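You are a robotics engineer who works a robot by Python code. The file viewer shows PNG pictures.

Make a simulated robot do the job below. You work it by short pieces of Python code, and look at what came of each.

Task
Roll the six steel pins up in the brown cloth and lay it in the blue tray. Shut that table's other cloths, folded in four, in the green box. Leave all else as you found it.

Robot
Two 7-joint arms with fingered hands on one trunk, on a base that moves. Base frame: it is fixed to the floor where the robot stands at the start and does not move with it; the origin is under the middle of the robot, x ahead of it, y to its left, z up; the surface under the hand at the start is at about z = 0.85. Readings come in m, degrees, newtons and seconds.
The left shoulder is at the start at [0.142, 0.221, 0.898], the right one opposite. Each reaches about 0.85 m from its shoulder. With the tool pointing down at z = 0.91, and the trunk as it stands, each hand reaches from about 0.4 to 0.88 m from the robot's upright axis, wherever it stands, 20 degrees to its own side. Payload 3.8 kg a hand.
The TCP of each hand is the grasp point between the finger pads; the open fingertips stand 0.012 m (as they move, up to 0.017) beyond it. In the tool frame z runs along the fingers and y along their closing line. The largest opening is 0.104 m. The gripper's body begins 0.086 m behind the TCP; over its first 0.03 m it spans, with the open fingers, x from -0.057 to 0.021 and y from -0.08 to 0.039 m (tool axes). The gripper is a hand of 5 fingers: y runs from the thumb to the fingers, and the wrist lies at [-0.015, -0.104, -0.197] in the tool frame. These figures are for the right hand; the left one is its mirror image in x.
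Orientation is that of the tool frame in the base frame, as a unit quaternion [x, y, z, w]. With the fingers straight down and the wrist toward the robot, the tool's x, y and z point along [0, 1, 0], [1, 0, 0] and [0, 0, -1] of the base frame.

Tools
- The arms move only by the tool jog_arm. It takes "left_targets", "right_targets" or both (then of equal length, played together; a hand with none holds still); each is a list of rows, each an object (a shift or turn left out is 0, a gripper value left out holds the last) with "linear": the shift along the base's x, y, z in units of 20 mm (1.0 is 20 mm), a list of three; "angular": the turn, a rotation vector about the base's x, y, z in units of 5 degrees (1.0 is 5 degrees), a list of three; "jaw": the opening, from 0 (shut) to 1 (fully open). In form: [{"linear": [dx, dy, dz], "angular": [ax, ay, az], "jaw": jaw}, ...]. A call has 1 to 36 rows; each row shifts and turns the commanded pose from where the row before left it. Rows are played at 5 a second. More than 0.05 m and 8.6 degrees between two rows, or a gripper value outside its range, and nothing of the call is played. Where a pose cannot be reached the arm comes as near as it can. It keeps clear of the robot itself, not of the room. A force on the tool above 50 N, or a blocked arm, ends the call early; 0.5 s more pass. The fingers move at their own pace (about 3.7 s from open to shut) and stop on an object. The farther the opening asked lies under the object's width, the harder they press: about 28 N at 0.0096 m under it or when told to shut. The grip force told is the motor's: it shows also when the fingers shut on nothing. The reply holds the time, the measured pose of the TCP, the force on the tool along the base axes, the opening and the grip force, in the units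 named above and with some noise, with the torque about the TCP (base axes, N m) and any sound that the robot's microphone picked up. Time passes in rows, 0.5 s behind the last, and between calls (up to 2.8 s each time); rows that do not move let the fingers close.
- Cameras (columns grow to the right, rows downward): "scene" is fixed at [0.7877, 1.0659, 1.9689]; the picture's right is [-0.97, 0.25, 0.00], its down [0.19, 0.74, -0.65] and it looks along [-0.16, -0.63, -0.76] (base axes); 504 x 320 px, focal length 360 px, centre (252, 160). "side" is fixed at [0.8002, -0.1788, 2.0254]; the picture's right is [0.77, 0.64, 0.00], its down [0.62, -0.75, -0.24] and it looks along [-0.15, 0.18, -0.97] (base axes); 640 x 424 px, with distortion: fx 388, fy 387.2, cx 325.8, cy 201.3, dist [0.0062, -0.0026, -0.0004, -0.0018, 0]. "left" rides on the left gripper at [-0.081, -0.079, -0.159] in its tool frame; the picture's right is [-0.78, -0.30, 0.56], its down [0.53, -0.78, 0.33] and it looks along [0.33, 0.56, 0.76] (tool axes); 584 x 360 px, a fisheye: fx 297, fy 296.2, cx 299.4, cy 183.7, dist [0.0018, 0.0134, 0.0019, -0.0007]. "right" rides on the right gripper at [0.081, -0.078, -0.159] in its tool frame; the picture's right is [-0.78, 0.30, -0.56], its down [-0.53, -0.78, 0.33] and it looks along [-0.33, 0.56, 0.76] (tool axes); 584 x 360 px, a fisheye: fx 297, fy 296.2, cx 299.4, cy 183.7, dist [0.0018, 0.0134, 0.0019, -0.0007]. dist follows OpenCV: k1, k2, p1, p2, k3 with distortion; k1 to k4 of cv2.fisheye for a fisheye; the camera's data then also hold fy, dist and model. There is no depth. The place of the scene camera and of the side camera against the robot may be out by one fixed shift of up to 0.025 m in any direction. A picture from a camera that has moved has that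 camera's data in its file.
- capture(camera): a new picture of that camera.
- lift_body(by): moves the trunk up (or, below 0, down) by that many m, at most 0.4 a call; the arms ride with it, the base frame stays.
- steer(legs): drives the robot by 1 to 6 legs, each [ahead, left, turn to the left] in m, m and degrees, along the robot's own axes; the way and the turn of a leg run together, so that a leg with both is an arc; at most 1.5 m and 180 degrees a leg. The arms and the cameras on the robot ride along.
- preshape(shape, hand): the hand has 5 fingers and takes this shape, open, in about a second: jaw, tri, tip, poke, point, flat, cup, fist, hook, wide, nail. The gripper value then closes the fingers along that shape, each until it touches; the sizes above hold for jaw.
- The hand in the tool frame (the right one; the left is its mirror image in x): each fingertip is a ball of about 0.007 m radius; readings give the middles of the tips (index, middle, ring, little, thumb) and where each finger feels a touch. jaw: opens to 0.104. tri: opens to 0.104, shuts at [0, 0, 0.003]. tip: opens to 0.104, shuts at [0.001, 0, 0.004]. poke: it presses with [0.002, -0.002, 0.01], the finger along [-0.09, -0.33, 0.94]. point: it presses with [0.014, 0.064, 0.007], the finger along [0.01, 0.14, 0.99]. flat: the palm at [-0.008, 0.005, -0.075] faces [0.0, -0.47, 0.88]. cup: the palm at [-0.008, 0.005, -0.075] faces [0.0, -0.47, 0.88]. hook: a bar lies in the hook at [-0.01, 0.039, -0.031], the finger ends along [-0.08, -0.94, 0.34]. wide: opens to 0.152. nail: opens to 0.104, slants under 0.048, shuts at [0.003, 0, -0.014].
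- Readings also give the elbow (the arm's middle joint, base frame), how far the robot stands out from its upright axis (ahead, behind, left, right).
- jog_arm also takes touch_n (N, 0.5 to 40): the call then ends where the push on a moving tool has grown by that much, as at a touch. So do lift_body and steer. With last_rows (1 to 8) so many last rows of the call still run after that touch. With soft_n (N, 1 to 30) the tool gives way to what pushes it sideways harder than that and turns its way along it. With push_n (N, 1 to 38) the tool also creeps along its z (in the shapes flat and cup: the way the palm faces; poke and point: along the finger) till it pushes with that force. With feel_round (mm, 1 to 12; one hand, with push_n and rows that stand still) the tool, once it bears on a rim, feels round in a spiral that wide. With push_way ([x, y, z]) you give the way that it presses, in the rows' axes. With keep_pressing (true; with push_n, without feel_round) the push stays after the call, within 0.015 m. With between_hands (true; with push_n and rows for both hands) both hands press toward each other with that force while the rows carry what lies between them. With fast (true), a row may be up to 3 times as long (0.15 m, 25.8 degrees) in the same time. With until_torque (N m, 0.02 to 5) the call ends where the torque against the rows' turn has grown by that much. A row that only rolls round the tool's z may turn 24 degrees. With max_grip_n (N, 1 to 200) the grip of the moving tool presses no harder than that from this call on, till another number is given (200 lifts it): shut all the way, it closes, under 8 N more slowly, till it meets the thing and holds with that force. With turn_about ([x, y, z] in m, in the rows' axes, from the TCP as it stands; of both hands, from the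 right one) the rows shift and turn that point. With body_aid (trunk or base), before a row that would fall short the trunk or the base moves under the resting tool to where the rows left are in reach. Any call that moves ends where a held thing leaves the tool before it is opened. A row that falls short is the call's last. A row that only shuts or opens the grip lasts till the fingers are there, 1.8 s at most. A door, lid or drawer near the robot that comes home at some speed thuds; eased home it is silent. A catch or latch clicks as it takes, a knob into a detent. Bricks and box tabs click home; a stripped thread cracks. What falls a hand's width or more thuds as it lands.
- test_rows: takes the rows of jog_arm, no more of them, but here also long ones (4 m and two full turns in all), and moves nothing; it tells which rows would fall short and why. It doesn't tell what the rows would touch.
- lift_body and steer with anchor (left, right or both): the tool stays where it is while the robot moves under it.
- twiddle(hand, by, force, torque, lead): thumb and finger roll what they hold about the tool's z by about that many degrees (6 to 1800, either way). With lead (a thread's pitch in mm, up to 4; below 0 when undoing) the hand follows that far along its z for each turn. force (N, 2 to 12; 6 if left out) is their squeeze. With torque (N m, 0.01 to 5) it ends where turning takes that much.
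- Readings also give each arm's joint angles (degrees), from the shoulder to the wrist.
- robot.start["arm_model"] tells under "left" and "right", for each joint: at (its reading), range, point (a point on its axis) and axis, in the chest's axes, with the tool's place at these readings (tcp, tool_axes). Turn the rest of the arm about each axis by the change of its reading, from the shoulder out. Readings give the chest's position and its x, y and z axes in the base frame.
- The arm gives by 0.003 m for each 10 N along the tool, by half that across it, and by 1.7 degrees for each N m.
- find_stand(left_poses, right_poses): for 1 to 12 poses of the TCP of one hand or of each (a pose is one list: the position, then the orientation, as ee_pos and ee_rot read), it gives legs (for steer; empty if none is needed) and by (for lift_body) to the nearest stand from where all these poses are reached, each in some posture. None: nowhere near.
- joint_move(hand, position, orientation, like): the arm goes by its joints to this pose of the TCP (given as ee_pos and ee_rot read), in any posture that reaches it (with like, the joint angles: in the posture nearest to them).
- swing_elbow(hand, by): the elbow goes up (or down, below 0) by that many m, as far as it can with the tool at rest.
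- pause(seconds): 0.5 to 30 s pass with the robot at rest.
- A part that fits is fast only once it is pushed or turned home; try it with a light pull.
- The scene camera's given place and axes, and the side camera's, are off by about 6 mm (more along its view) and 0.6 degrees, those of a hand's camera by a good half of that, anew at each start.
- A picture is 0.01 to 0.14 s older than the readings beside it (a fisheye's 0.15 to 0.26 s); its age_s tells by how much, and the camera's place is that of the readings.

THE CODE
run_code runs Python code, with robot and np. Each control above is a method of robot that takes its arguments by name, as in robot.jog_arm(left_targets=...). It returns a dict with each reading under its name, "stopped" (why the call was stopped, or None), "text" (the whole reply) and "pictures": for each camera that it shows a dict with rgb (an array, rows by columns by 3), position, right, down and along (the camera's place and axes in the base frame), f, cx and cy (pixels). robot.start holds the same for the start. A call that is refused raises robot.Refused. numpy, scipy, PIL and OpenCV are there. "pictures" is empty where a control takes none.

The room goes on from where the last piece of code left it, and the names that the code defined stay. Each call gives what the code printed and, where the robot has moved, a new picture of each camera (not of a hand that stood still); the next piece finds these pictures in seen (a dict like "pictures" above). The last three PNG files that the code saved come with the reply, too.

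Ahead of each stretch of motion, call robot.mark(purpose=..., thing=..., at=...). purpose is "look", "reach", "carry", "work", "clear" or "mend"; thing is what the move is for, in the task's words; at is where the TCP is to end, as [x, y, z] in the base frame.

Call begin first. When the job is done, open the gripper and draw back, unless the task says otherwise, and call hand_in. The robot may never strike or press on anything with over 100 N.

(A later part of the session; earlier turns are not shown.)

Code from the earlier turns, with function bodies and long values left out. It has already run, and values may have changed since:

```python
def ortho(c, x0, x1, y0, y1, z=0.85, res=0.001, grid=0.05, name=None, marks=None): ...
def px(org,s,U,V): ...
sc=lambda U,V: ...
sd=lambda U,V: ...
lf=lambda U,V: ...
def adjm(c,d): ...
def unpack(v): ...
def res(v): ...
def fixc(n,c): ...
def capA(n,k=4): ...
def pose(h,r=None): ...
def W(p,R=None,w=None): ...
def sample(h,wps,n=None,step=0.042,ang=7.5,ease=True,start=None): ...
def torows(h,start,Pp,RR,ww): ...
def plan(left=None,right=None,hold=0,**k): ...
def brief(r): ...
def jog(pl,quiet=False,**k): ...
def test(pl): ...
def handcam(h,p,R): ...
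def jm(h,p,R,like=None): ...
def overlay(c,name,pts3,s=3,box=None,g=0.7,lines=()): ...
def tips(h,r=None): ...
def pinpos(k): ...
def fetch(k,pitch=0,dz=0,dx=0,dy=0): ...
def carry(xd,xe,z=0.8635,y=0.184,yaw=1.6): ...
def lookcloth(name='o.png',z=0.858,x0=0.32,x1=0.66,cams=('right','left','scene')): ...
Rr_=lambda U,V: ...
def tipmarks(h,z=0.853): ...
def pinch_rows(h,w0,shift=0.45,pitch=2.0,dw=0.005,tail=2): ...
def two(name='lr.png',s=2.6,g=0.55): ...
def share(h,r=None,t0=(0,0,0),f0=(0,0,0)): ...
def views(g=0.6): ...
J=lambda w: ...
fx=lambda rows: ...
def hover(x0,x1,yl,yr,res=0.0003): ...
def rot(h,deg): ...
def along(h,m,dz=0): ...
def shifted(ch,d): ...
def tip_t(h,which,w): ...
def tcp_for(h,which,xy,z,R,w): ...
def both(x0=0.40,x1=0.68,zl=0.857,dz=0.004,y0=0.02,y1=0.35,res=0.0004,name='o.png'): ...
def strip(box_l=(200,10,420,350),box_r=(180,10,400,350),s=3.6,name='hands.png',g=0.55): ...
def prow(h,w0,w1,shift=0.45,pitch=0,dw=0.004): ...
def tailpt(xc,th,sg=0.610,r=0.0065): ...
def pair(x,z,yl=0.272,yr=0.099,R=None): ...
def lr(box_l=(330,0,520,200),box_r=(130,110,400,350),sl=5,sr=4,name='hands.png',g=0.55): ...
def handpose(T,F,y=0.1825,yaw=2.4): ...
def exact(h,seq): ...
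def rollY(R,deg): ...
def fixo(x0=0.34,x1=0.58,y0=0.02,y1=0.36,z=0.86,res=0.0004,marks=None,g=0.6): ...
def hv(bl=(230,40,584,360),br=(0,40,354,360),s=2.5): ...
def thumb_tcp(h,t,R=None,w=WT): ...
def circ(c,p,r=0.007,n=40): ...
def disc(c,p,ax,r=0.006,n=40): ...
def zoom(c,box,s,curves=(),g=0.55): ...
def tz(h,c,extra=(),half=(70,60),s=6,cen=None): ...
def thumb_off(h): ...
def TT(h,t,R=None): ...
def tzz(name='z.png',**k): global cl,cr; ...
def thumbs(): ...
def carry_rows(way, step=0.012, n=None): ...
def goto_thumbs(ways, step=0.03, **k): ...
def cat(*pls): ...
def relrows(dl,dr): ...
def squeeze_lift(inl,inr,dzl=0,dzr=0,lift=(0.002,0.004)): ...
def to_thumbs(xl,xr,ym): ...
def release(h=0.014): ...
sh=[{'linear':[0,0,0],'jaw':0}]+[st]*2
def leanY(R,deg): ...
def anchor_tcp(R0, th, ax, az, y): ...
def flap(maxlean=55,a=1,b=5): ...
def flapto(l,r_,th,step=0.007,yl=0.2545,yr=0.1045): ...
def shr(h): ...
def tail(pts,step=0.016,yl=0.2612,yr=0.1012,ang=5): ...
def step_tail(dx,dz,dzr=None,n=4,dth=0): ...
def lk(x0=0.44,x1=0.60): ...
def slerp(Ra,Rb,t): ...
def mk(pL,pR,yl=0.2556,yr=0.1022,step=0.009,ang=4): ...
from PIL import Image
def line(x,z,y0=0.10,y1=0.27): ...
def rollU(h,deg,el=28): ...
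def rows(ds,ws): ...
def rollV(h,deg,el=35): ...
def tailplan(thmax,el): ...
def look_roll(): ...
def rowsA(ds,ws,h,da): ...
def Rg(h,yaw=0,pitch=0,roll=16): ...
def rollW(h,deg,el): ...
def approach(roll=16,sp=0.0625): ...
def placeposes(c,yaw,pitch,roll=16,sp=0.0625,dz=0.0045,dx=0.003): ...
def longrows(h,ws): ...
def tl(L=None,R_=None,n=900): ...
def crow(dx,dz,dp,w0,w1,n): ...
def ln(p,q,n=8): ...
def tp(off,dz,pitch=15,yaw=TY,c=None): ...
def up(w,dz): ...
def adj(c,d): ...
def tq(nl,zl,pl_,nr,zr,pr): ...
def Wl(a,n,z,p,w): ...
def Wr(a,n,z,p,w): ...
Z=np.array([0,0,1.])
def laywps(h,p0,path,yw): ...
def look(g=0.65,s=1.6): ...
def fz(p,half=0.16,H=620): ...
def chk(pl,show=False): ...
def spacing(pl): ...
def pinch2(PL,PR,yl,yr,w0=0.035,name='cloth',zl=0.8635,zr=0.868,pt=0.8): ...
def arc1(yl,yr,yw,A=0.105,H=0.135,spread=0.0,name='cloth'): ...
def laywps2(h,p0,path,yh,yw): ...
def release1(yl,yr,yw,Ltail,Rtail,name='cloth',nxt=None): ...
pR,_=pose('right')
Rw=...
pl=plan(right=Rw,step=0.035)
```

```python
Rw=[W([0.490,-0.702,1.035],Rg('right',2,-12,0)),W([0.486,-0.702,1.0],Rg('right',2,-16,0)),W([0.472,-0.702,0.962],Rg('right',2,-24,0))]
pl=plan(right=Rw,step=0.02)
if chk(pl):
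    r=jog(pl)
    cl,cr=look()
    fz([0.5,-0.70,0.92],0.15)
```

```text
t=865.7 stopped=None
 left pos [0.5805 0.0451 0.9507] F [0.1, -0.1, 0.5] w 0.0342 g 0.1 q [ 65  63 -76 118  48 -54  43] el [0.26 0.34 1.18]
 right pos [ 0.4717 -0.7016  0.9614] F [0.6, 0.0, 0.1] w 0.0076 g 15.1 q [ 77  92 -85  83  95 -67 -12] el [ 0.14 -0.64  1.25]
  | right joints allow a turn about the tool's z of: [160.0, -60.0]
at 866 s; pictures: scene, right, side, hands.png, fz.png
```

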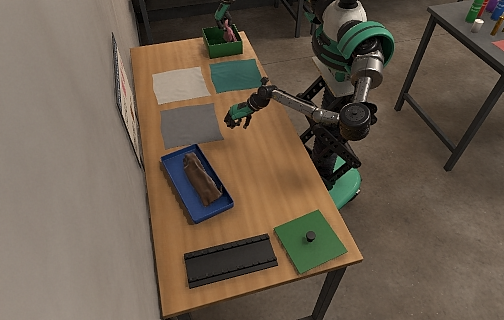

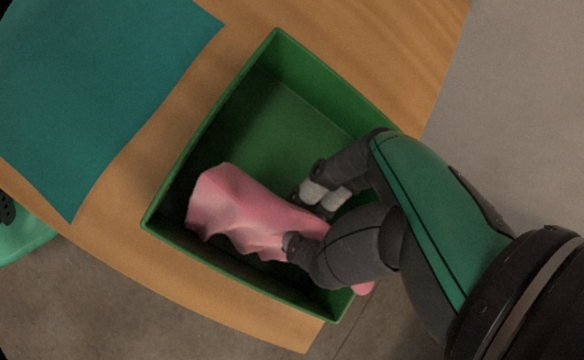

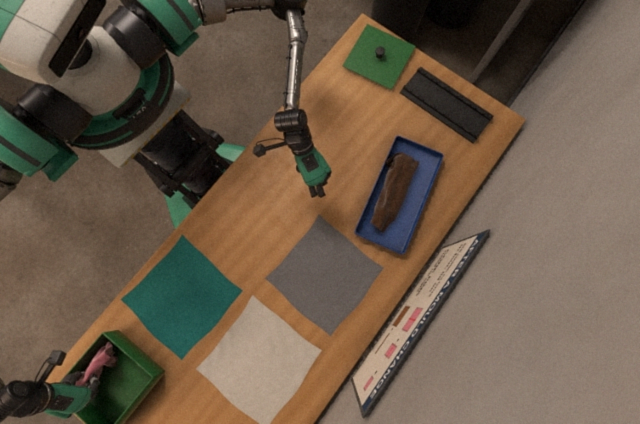

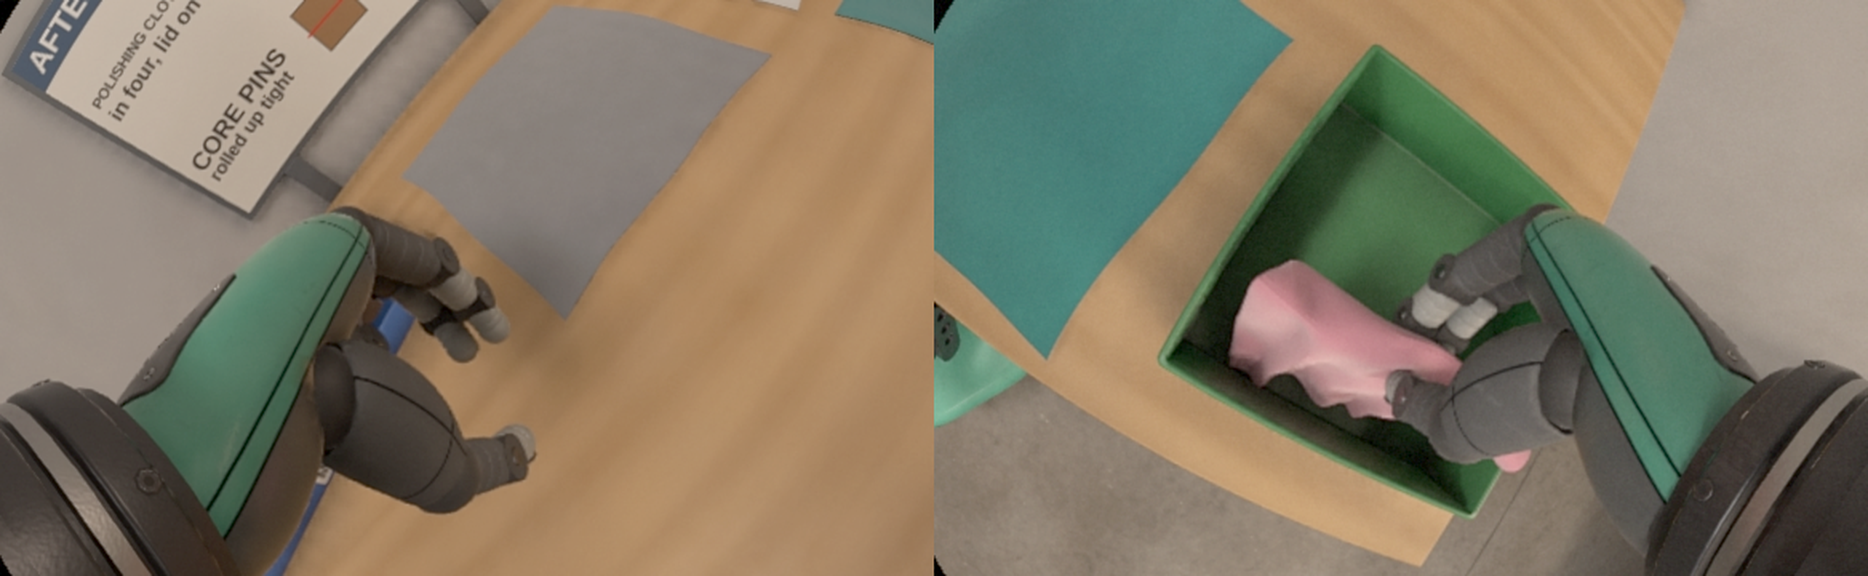

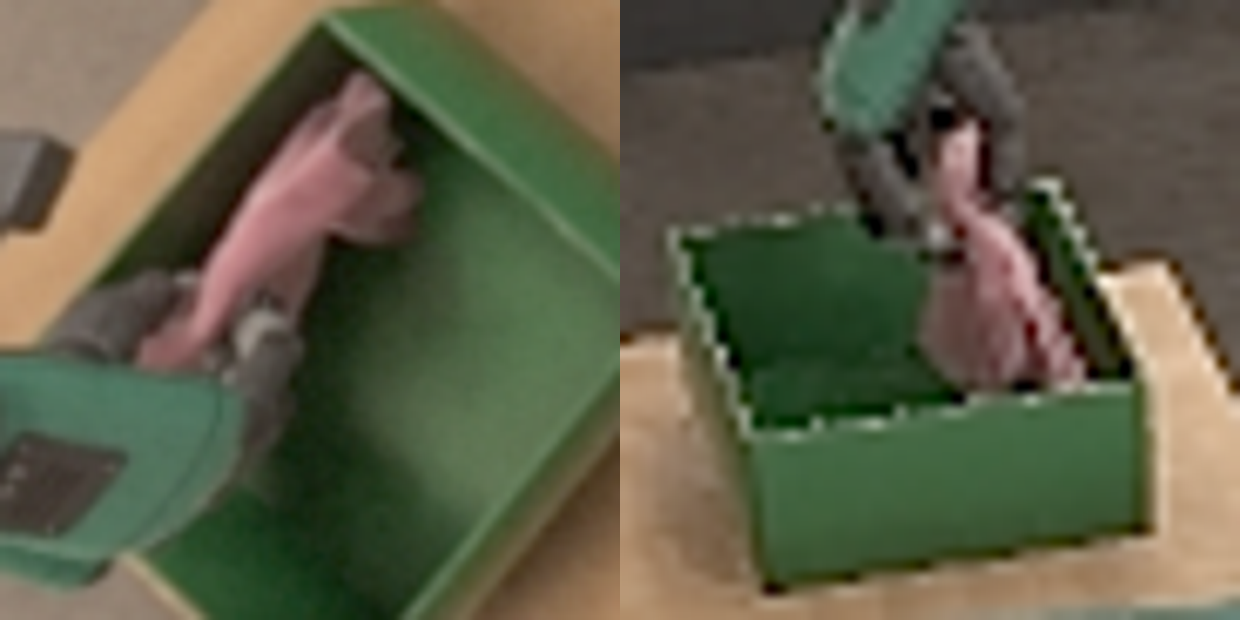

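```python
cs=capA('side',6)
Image.fromarray(zoom(cs,(60,320,170,424),8)).save('a.png')
Image.fromarray(np.asarray(ortho(cs,0.38,0.66,-0.84,-0.56,z=0.86,res=0.0004,grid=0.02))).save('o.png')
```

```text
at 866 s; pictures: a.png, o.png
```

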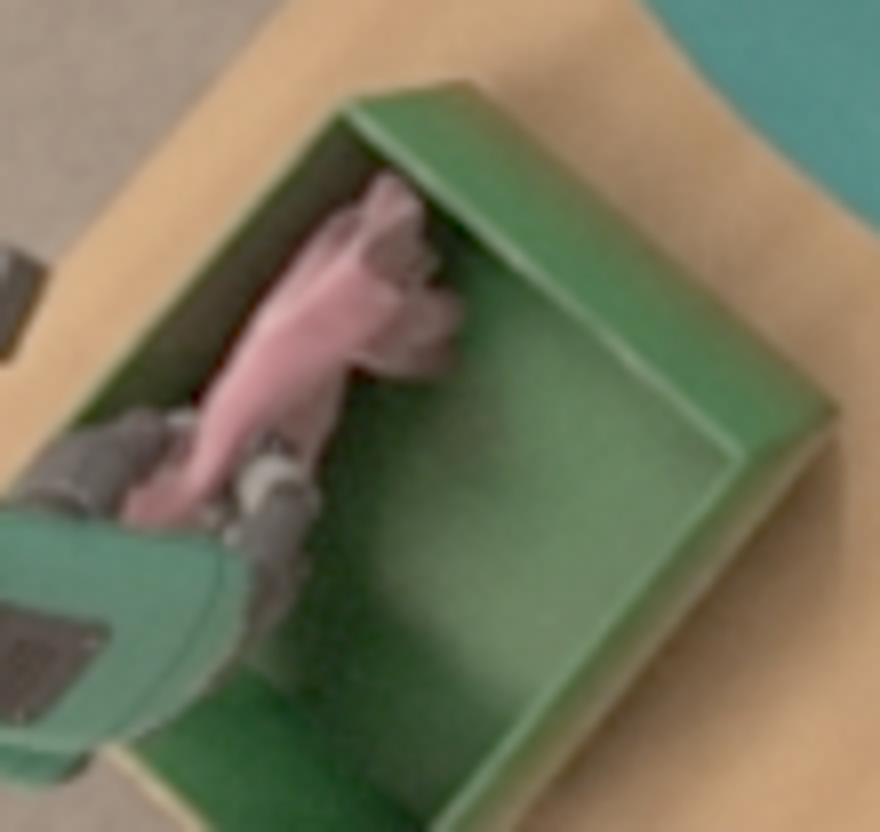

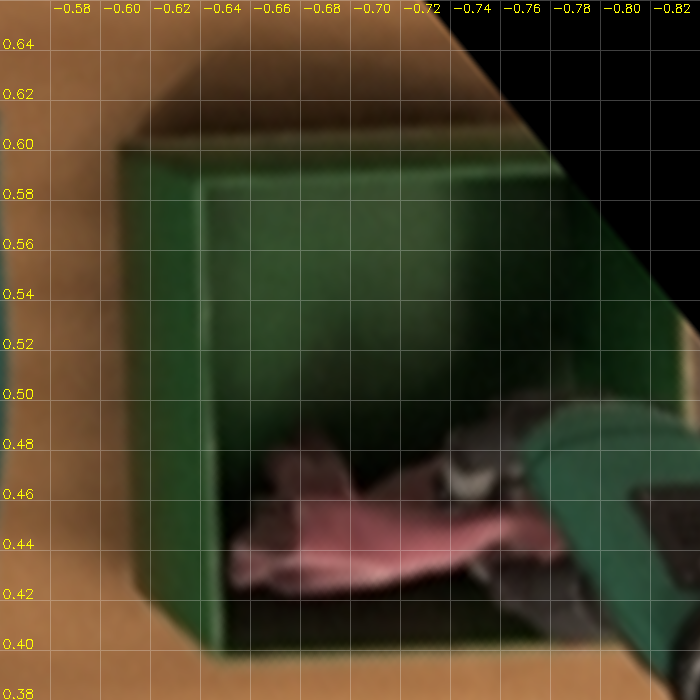

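```python
yb=2.0
Rw=[W([0.452,-0.703,0.962],Rg('right',yb,-30,0)),W([0.452,-0.703,0.948],Rg('right',yb,-30,0)),W([0.48,-0.702,0.938],Rg('right',yb,-28,0)),W([0.512,-0.701,0.917],Rg('right',yb,-24,0)),W([0.532,-0.700,0.894],Rg('right',yb,-18,0))]
pl=plan(right=Rw,step=0.012)
if chk(pl):
    r=jog(pl)
    cl,cr=look()
    cs=capA('side',6)
    Image.fromarray(zoom(cs,(60,320,170,424),8)).save('a.png')
```

```text
t=869.0 stopped=None
 left pos [0.5805 0.0451 0.9507] F [0.1, -0.4, 0.1] w 0.0342 g 0.1 q [ 65  63 -76 118  48 -54  43] el [0.26 0.34 1.18]
 right pos [ 0.5322 -0.7001  0.8945] F [0.5, -0.1, 0.3] w 0.0076 g 15.1 q [ 69  81 -85  71  98 -52 -16] el [ 0.19 -0.63  1.22]
  | right joints allow a turn about the tool's z of: [130.0, -40.0]
at 869 s; pictures: scene, right, side, hands.png, a.png
```

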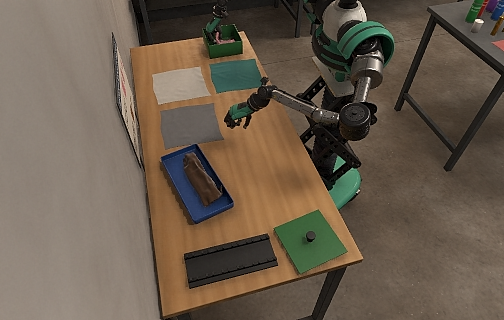

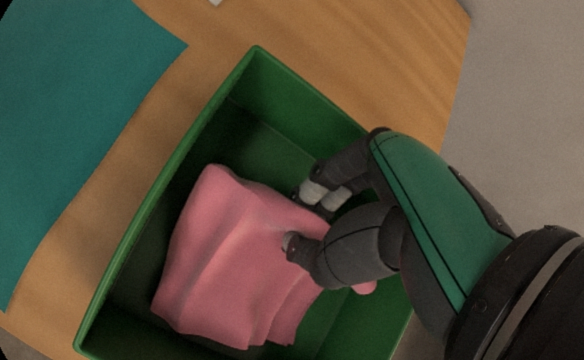

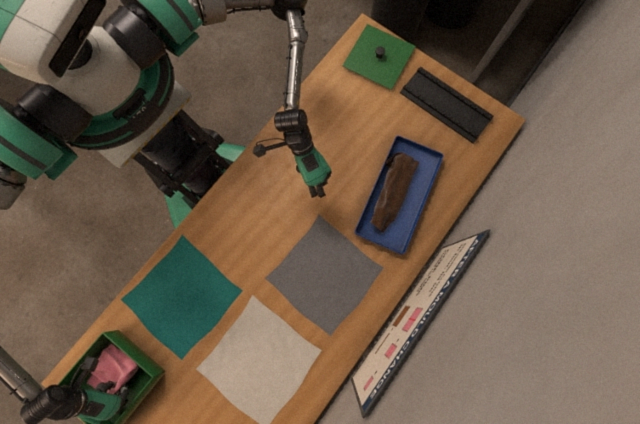

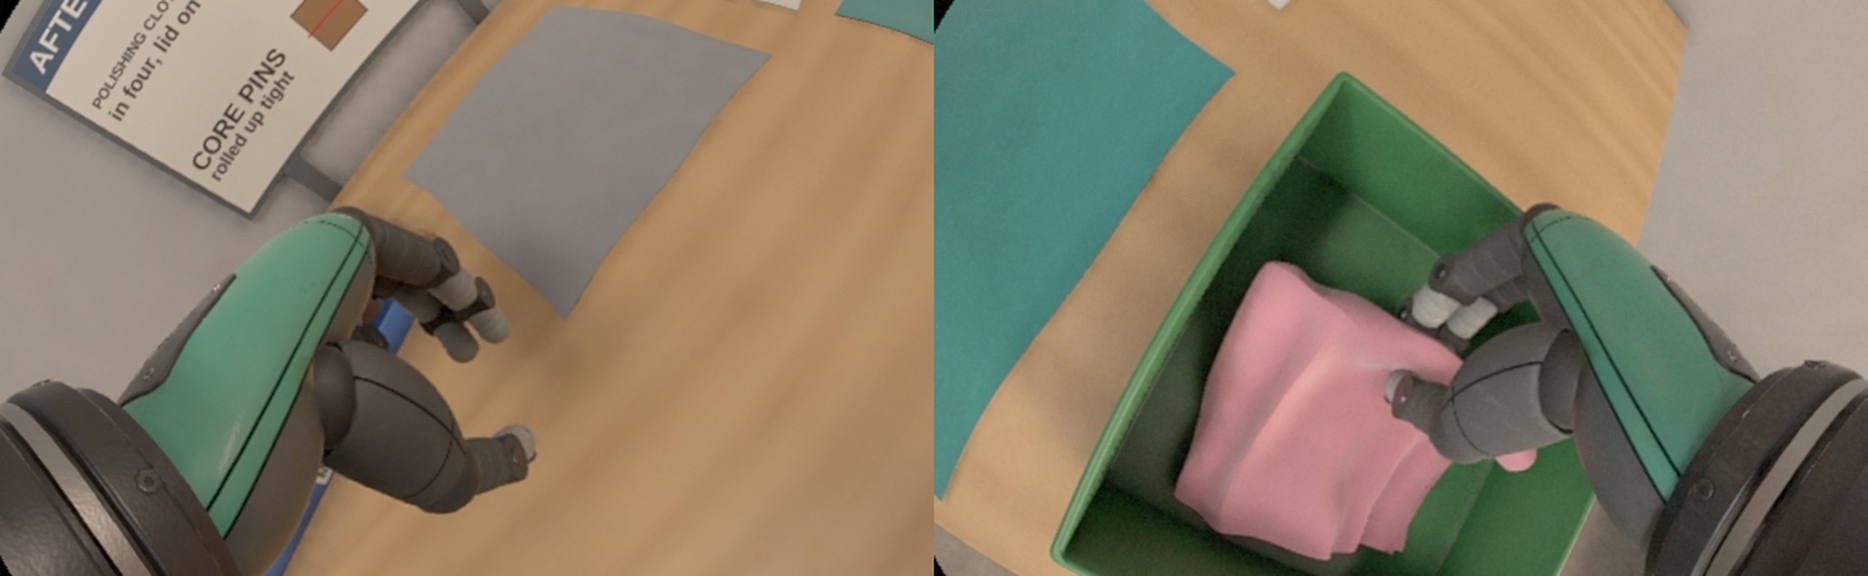

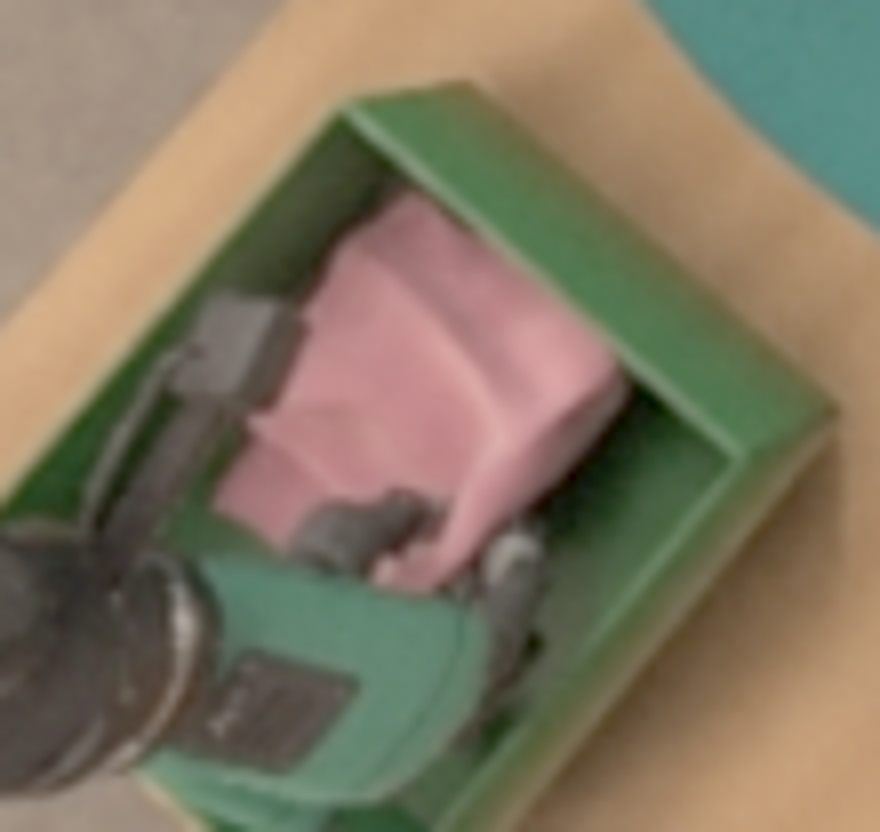

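```python
robot.mark(purpose='clear',thing='pink cloth',at=[0.54,-0.70,0.98])
pl=plan(right=[W([0.534,-0.700,0.892],Rg('right',yb,-8,0),0.028)],step=0.012,hold=3)
r=jog(pl)
cl,cr=look()
cs=capA('side',6)
Image.fromarray(zoom(cs,(60,320,170,424),8)).save('a.png')
```

```text
t=870.3 stopped=None
 left pos [0.5805 0.0452 0.9507] F [-0.1, -0.3, 0.1] w 0.0342 g 0.0 q [ 65  63 -76 118  48 -54  43] el [0.26 0.34 1.18]
 right pos [ 0.5344 -0.6998  0.8927] F [0.3, 0.4, 0.2] w 0.0295 g 0.0 q [ 65  87 -86  77 104 -39 -18] el [ 0.17 -0.63  1.23]
  | left_mean force: [-0.15, -0.25, 0.17]
  | right_mean force: [0.44, 0.36, 0.21]
  | right joints allow a turn about the tool's z of: [150.0, -50.0]
at 870 s; pictures: scene, right, side, hands.png, a.png
```

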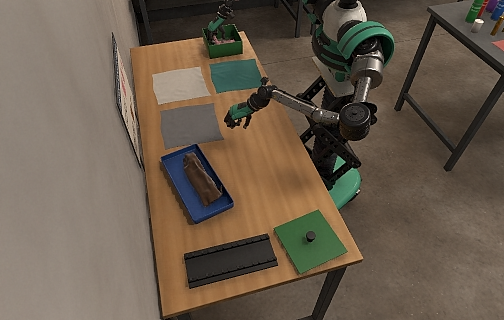

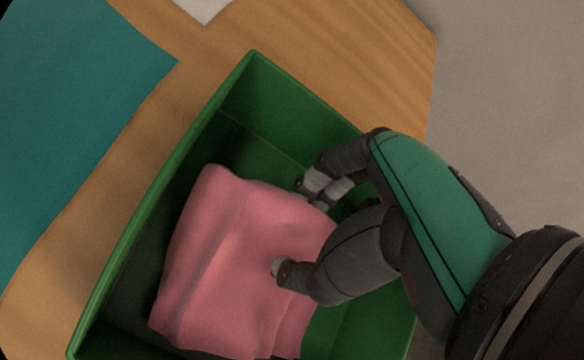

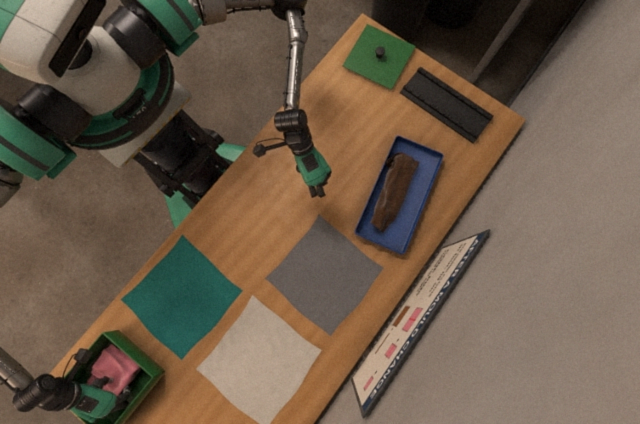

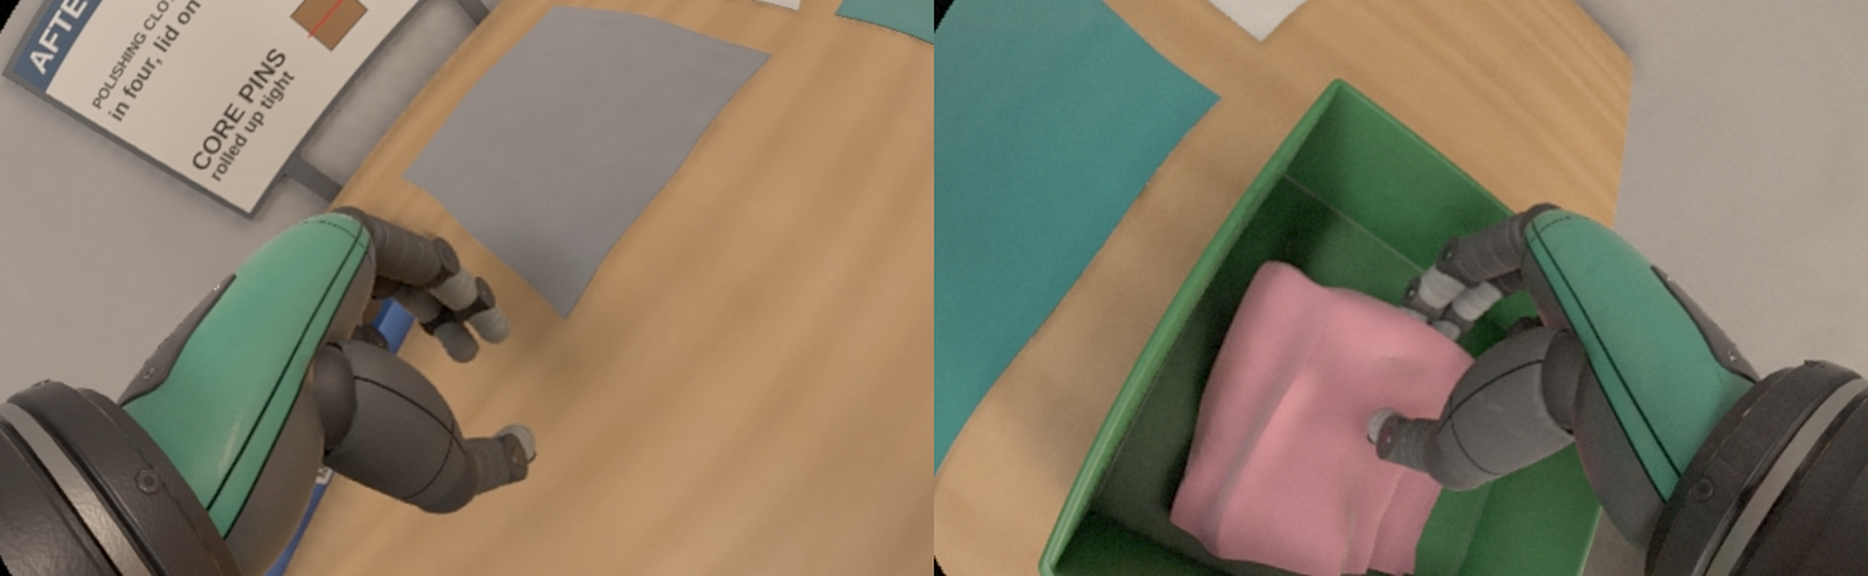

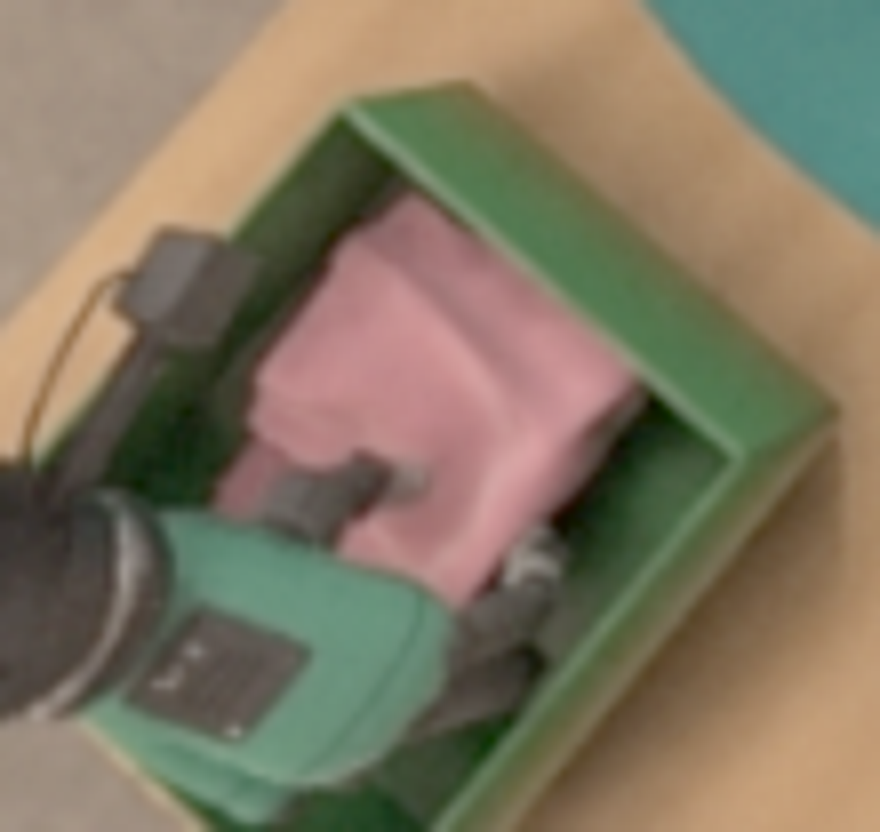

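```python
pl=plan(right=[W([0.547,-0.6995,0.897],Rg('right',yb,16,0),0.028),W([0.553,-0.699,0.925],Rg('right',yb,24,0),0.028),W([0.56,-0.695,0.975],Rg('right',yb,18,0),0.035)],step=0.015)
if chk(pl):
    r=jog(pl,touch_n=6)
    cl,cr=look()
    cs=capA('side',6)
    Image.fromarray(zoom(cs,(60,320,170,424),8)).save('a.png')
    Image.fromarray(np.asarray(ortho(cr,0.40,0.63,-0.81,-0.59,z=0.868,res=0.0003,grid=0.02))).save('o.png')
```

```text
t=874.8 stopped=None
 left pos [0.5805 0.0452 0.9507] F [0.2, -0.3, 0.0] w 0.0342 g 0.1 q [ 64  63 -76 118  48 -54  43] el [0.26 0.34 1.18]
 right pos [ 0.5592 -0.6956  0.9746] F [0.8, 0.3, 0.1] w 0.0349 g 0.0 q [  83  100 -101   91  125  -17  -38] el [ 0.1  -0.64  1.25]
  | right joints allow a turn about the tool's z of: [0.0, -130.0]
at 875 s; pictures: scene, right, side, hands.png, a.png, o.png
```

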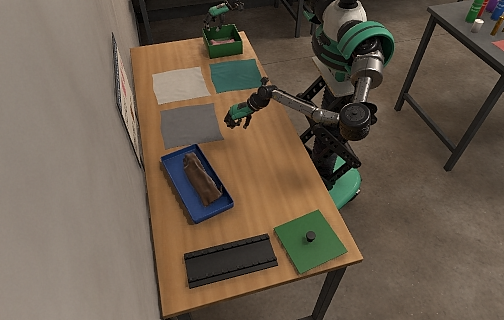

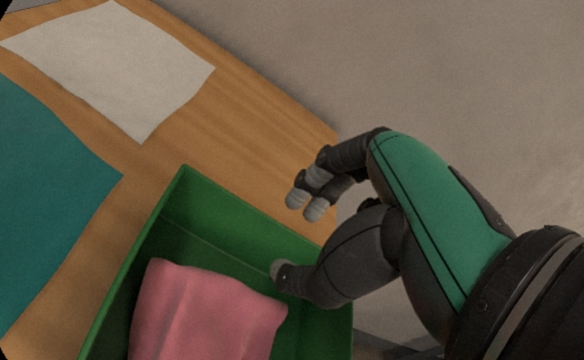

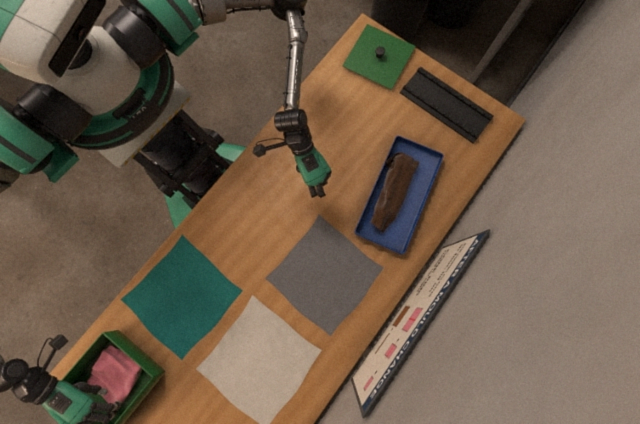

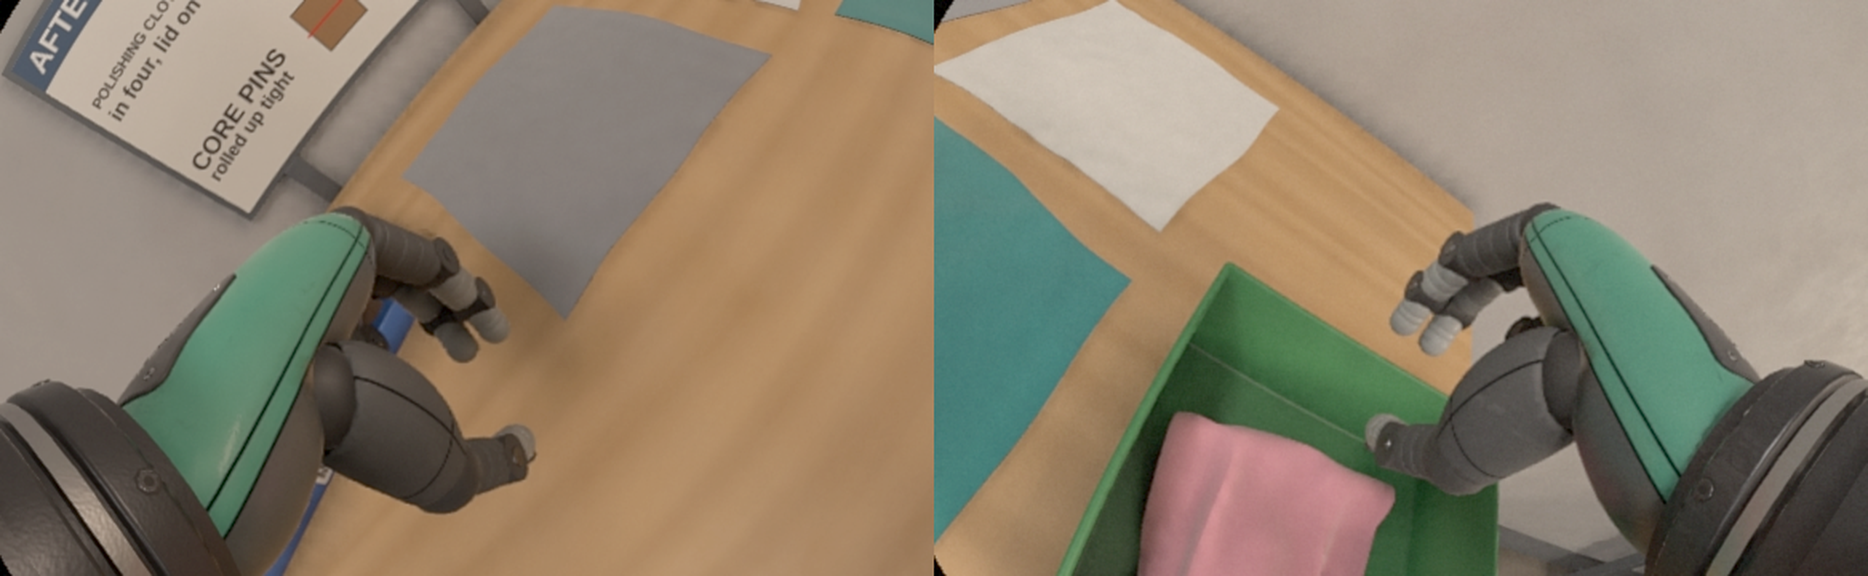

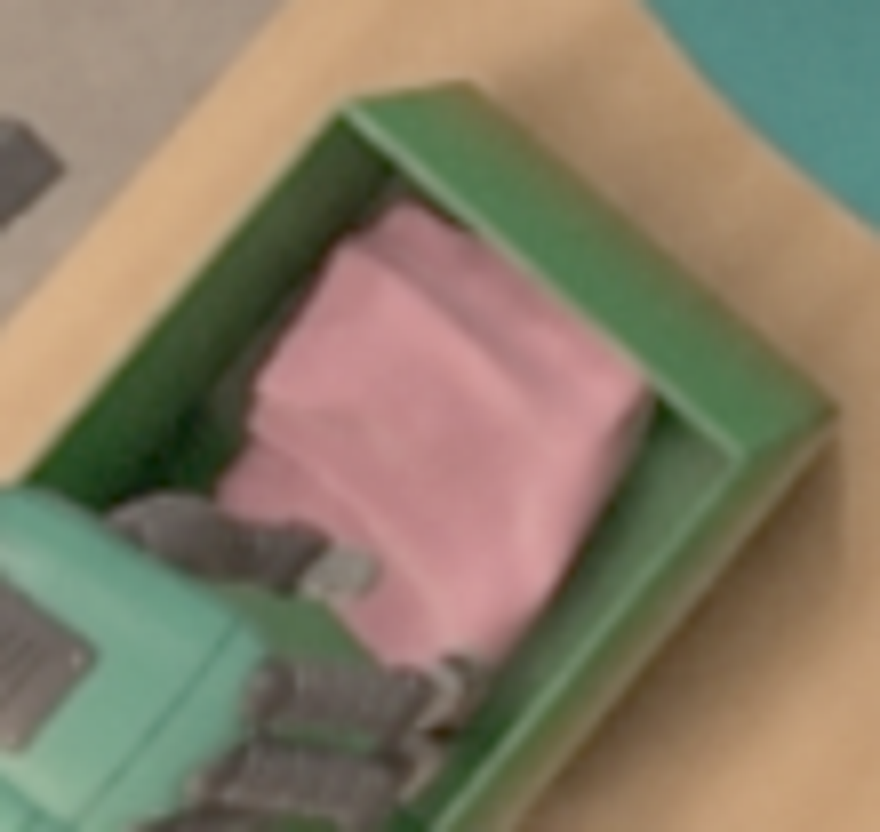

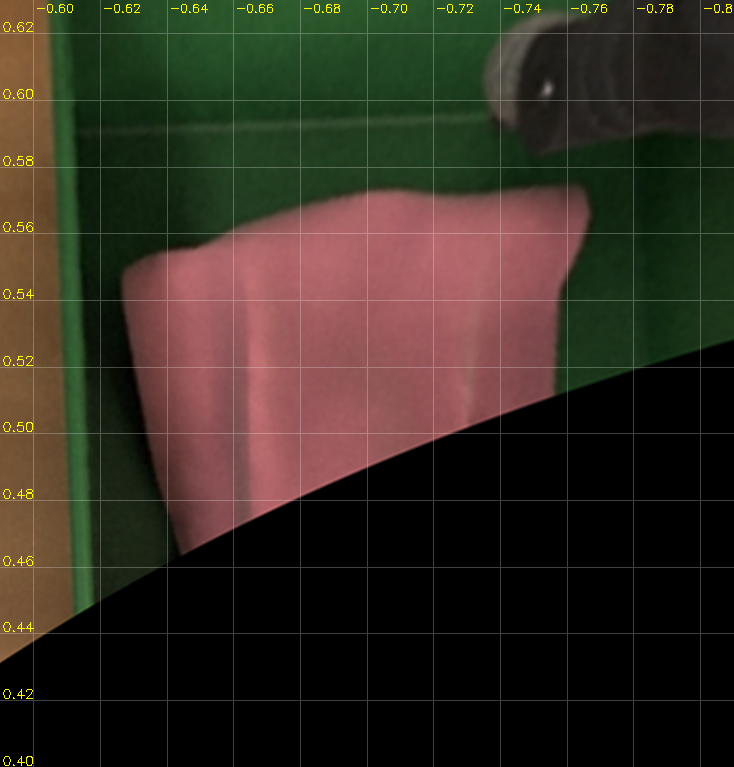

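```python
Lw=[W([0.68,0.01,0.95],Rg('left',-10,1,0),0.04),W([0.768,-0.022,0.905],Rg('left',-1,1.2,0),0.04)]
Rw=[W([0.59,-0.60,1.0],Rg('right',2,0,0),0.04),W([0.69,-0.38,0.97],Rg('right',2,0,0),0.04),W([0.77,-0.232,0.91],Rg('right',1,1.2,0),0.04)]
print(tl(Lw+[W([0.768,-0.022,0.859],Rg('left',-1,0.1,0)),W([0.768,-0.022,0.995],Rg('left',-1,5,0)),W([0.70,-0.022,0.97],Rg('left',-1,25,0))],None))
print(tl(None,Rw+[W([0.77,-0.232,0.863],Rg('right',1,0.1,0)),W([0.77,-0.232,1.0],Rg('right',1,5,0)),W([0.70,-0.232,0.97],Rg('right',1,25,0))]))
pl=plan(left=Lw,right=Rw,step=0.04); print(len(pl['left_targets'])); chk(pl,True)
```

```text
every row is in reach
every row is in reach
15
every row is in reach
at 875 s; pictures: scene, side
```

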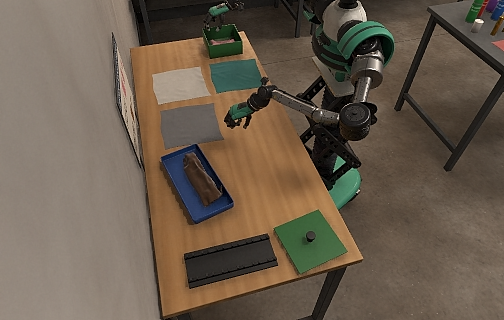

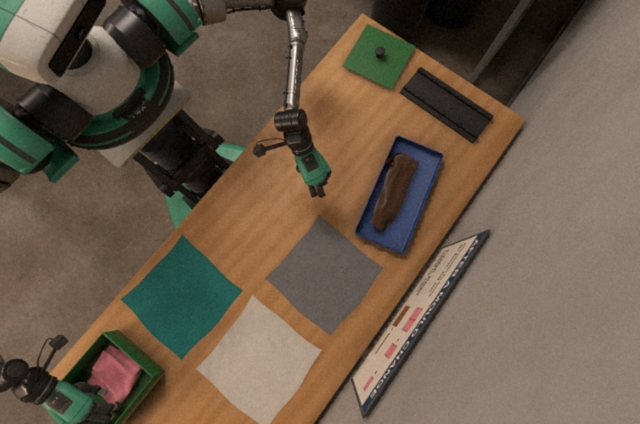

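```python
robot.mark(purpose='reach',thing='grey cloth',at=[0.768,-0.022,0.862])
r=jog(pl)
cl,cr=look()
fixo(0.60,0.96,-0.30,0.06,0.851,0.0005)
both(0.60,0.96,0.851,0.005,-0.30,0.06,0.0005)
```

```text
t=878.3 stopped=None
 left pos [ 0.7677 -0.0217  0.9045] F [0.1, 0.1, 0.6] w 0.0387 g 0.0 q [ 70  20 -76  60  42 -55  47] el [0.39 0.17 1.14]
 right pos [ 0.7702 -0.2313  0.9098] F [0.9, 0.3, 0.4] w 0.0400 g 0.2 q [ 75  23 -85  61  48 -52  50] el [ 0.39 -0.43  1.17]
  | left joints allow a turn about the tool's z of: [60.0, -50.0]
  | right joints allow a turn about the tool's z of: [60.0, -60.0]
at 878 s; pictures: scene, right, left, side, hands.png, fo.png, o.png
```

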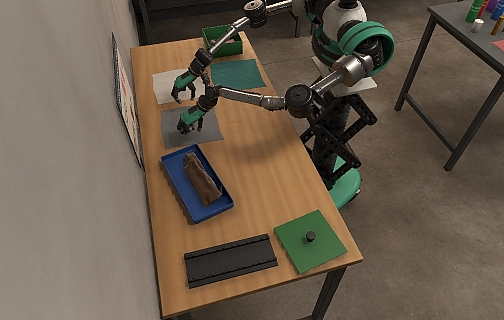

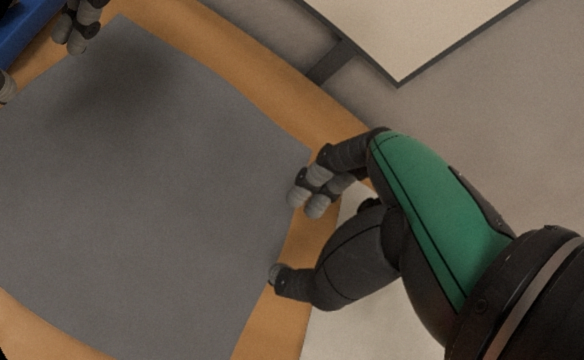

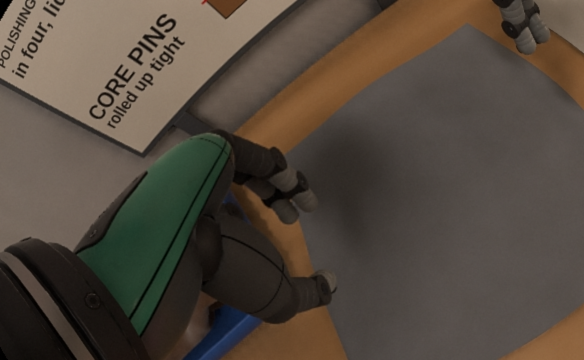

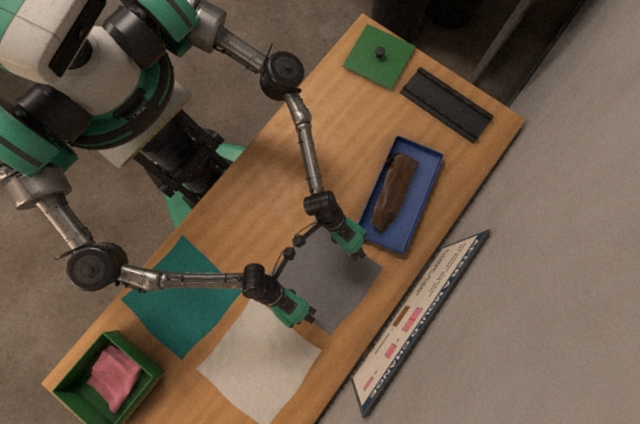

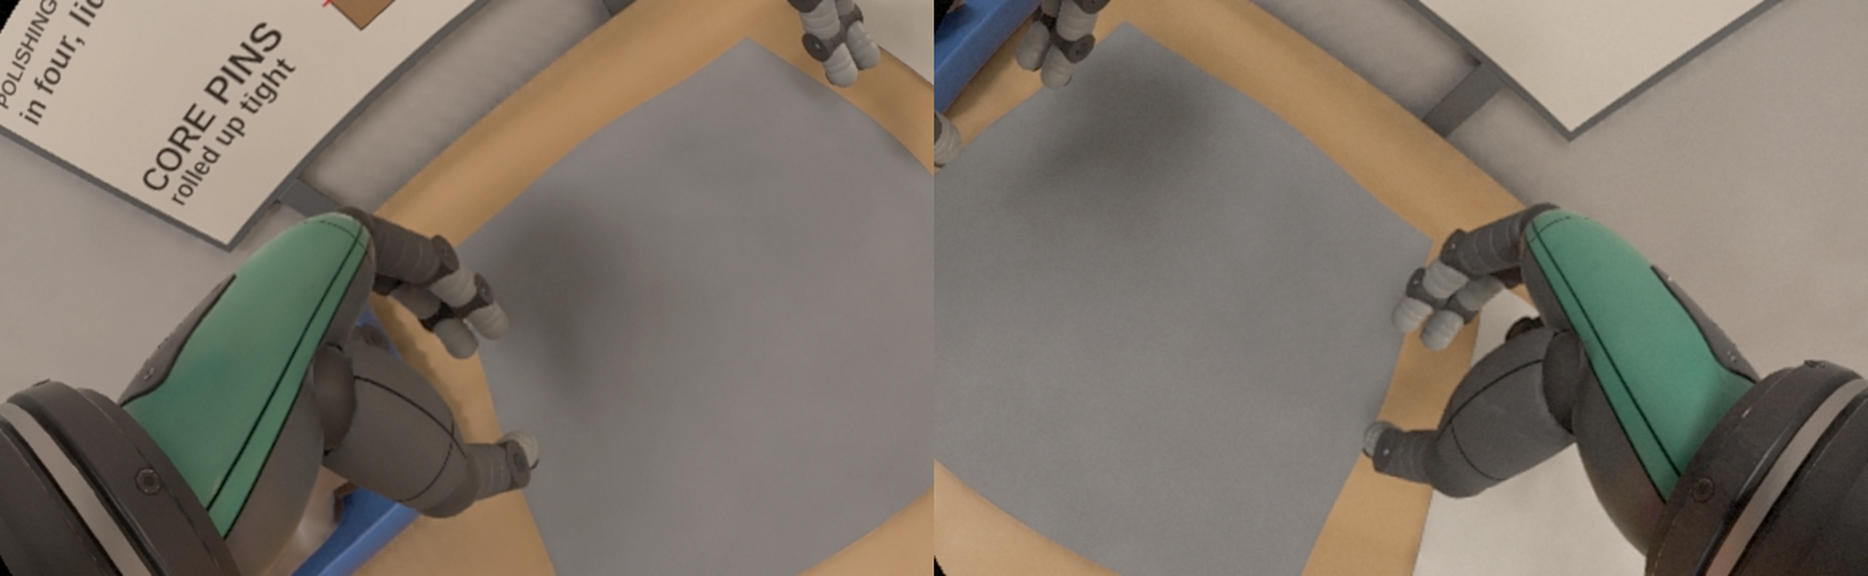

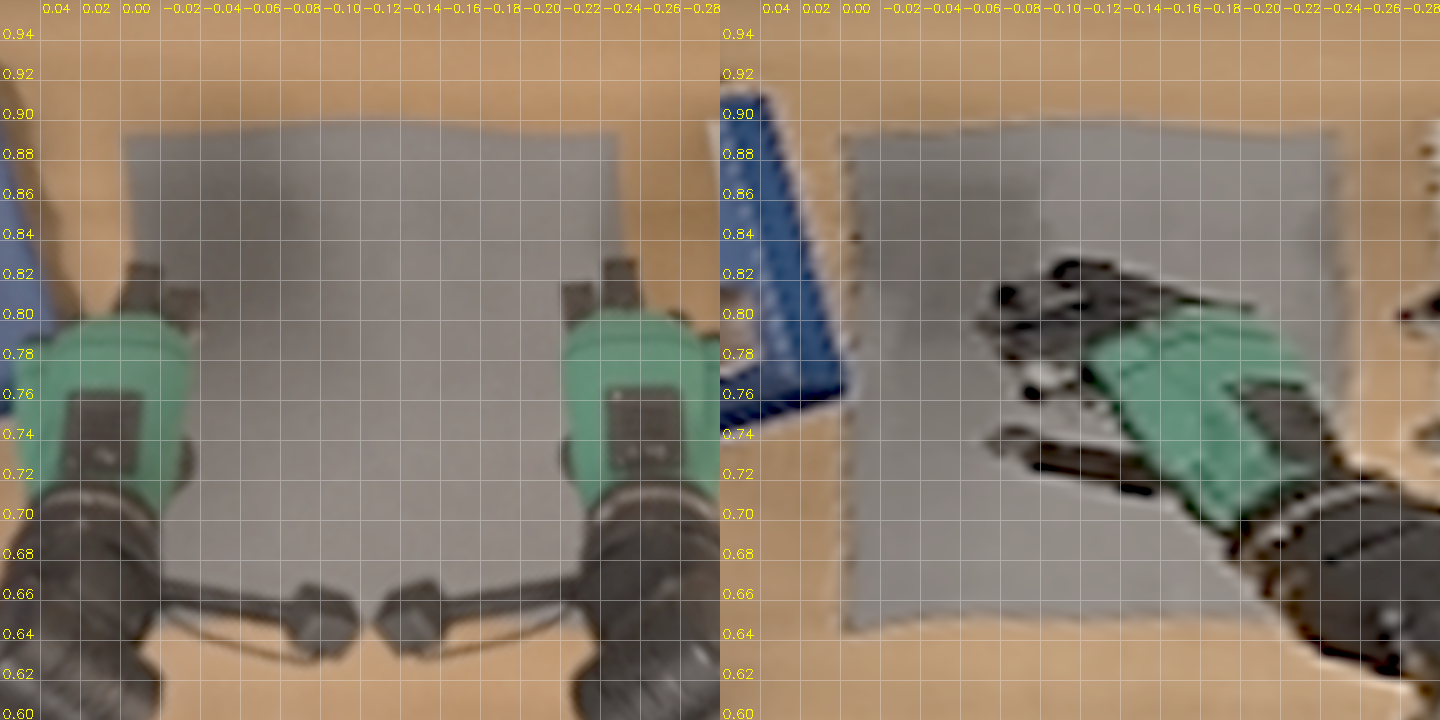

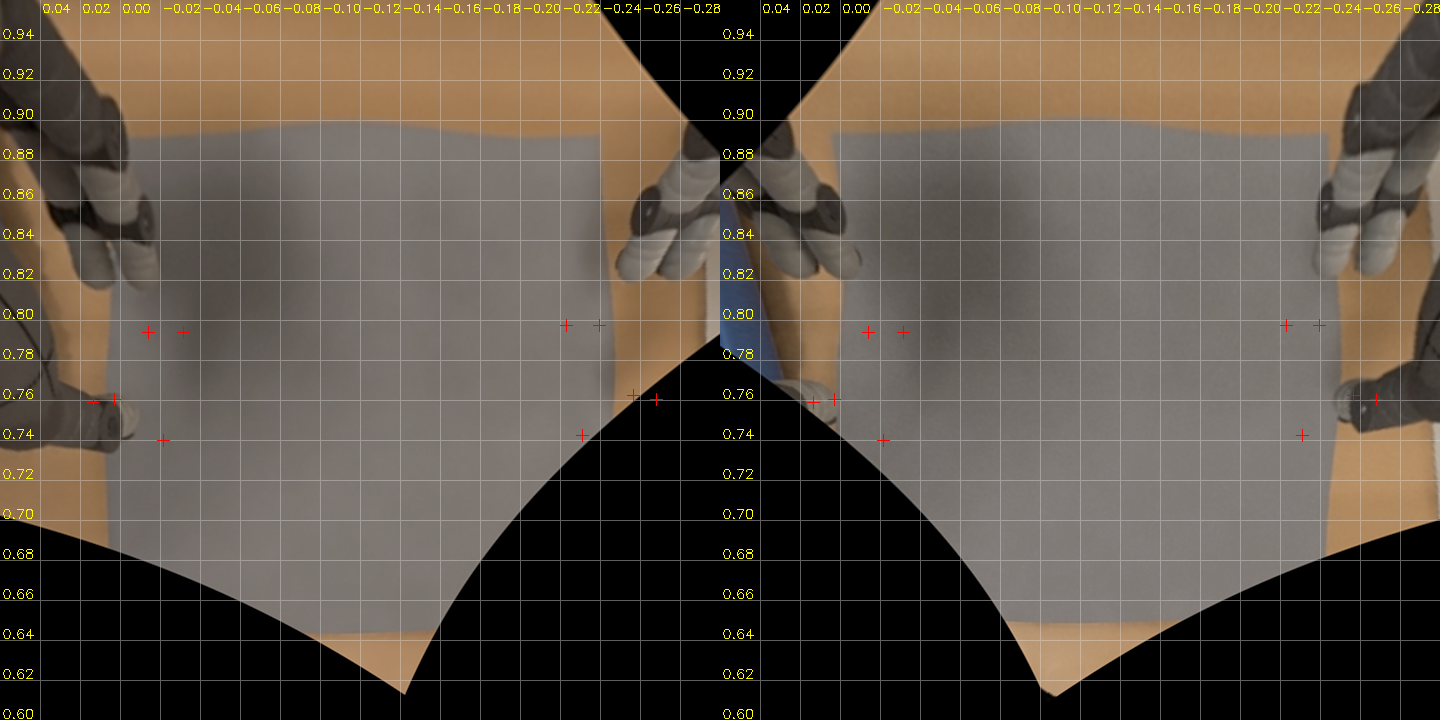

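```python
r=pinch2((0.765,-0.017),(0.766,-0.228),-0.5,0.5,w0=0.04,name='grey cloth',pt=1.2,zl=0.8645,zr=0.869)
cl,cr=look()
fixo(0.60,0.96,-0.30,0.06,0.851,0.0005)
```

```text
t=880.6 stopped=None
 left pos [ 0.7649 -0.0176  0.8605] F [-0.2, 0.0, 8.7] w 0.0389 g 0.1 q [ 66  18 -76  55  39 -50  48] el [0.38 0.16 1.13]
 right pos [ 0.7661 -0.2279  0.8666] F [0.7, 0.2, 7.6] w 0.0405 g 0.1 q [ 71  20 -86  56  45 -48  51] el [ 0.39 -0.42  1.14]
  | left_mean force: [0.11, 0.06, 4.59]
  | right_mean force: [0.58, 0.15, 5.19]
  | left joints allow a turn about the tool's z of: [50.0, -50.0]
  | right joints allow a turn about the tool's z of: [50.0, -50.0]
t=884.8 stopped=None
 left pos [ 0.765  -0.0179  0.8585] F [0.0, -0.5, 5.6] w 0.0063 g 14.8 q [ 66  18 -76  54  40 -50  47] el [0.38 0.16 1.13]
 right pos [ 0.7674 -0.2279  0.8647] F [1.9, 0.1, 5.9] w 0.0070 g 15.3 q [ 71  19 -85  55  46 -48  50] el [ 0.39 -0.41  1.14]
  | left_mean force: [0.32, -0.8, 5.92]
  | right_mean force: [1.65, 0.3, 5.67]
  | left joints allow a turn about the tool's z of: [50.0, -50.0]
  | right joints allow a turn about the tool's z of: [50.0, -50.0]
at 885 s; pictures: scene, right, left, side, hands.png, fo.png
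```

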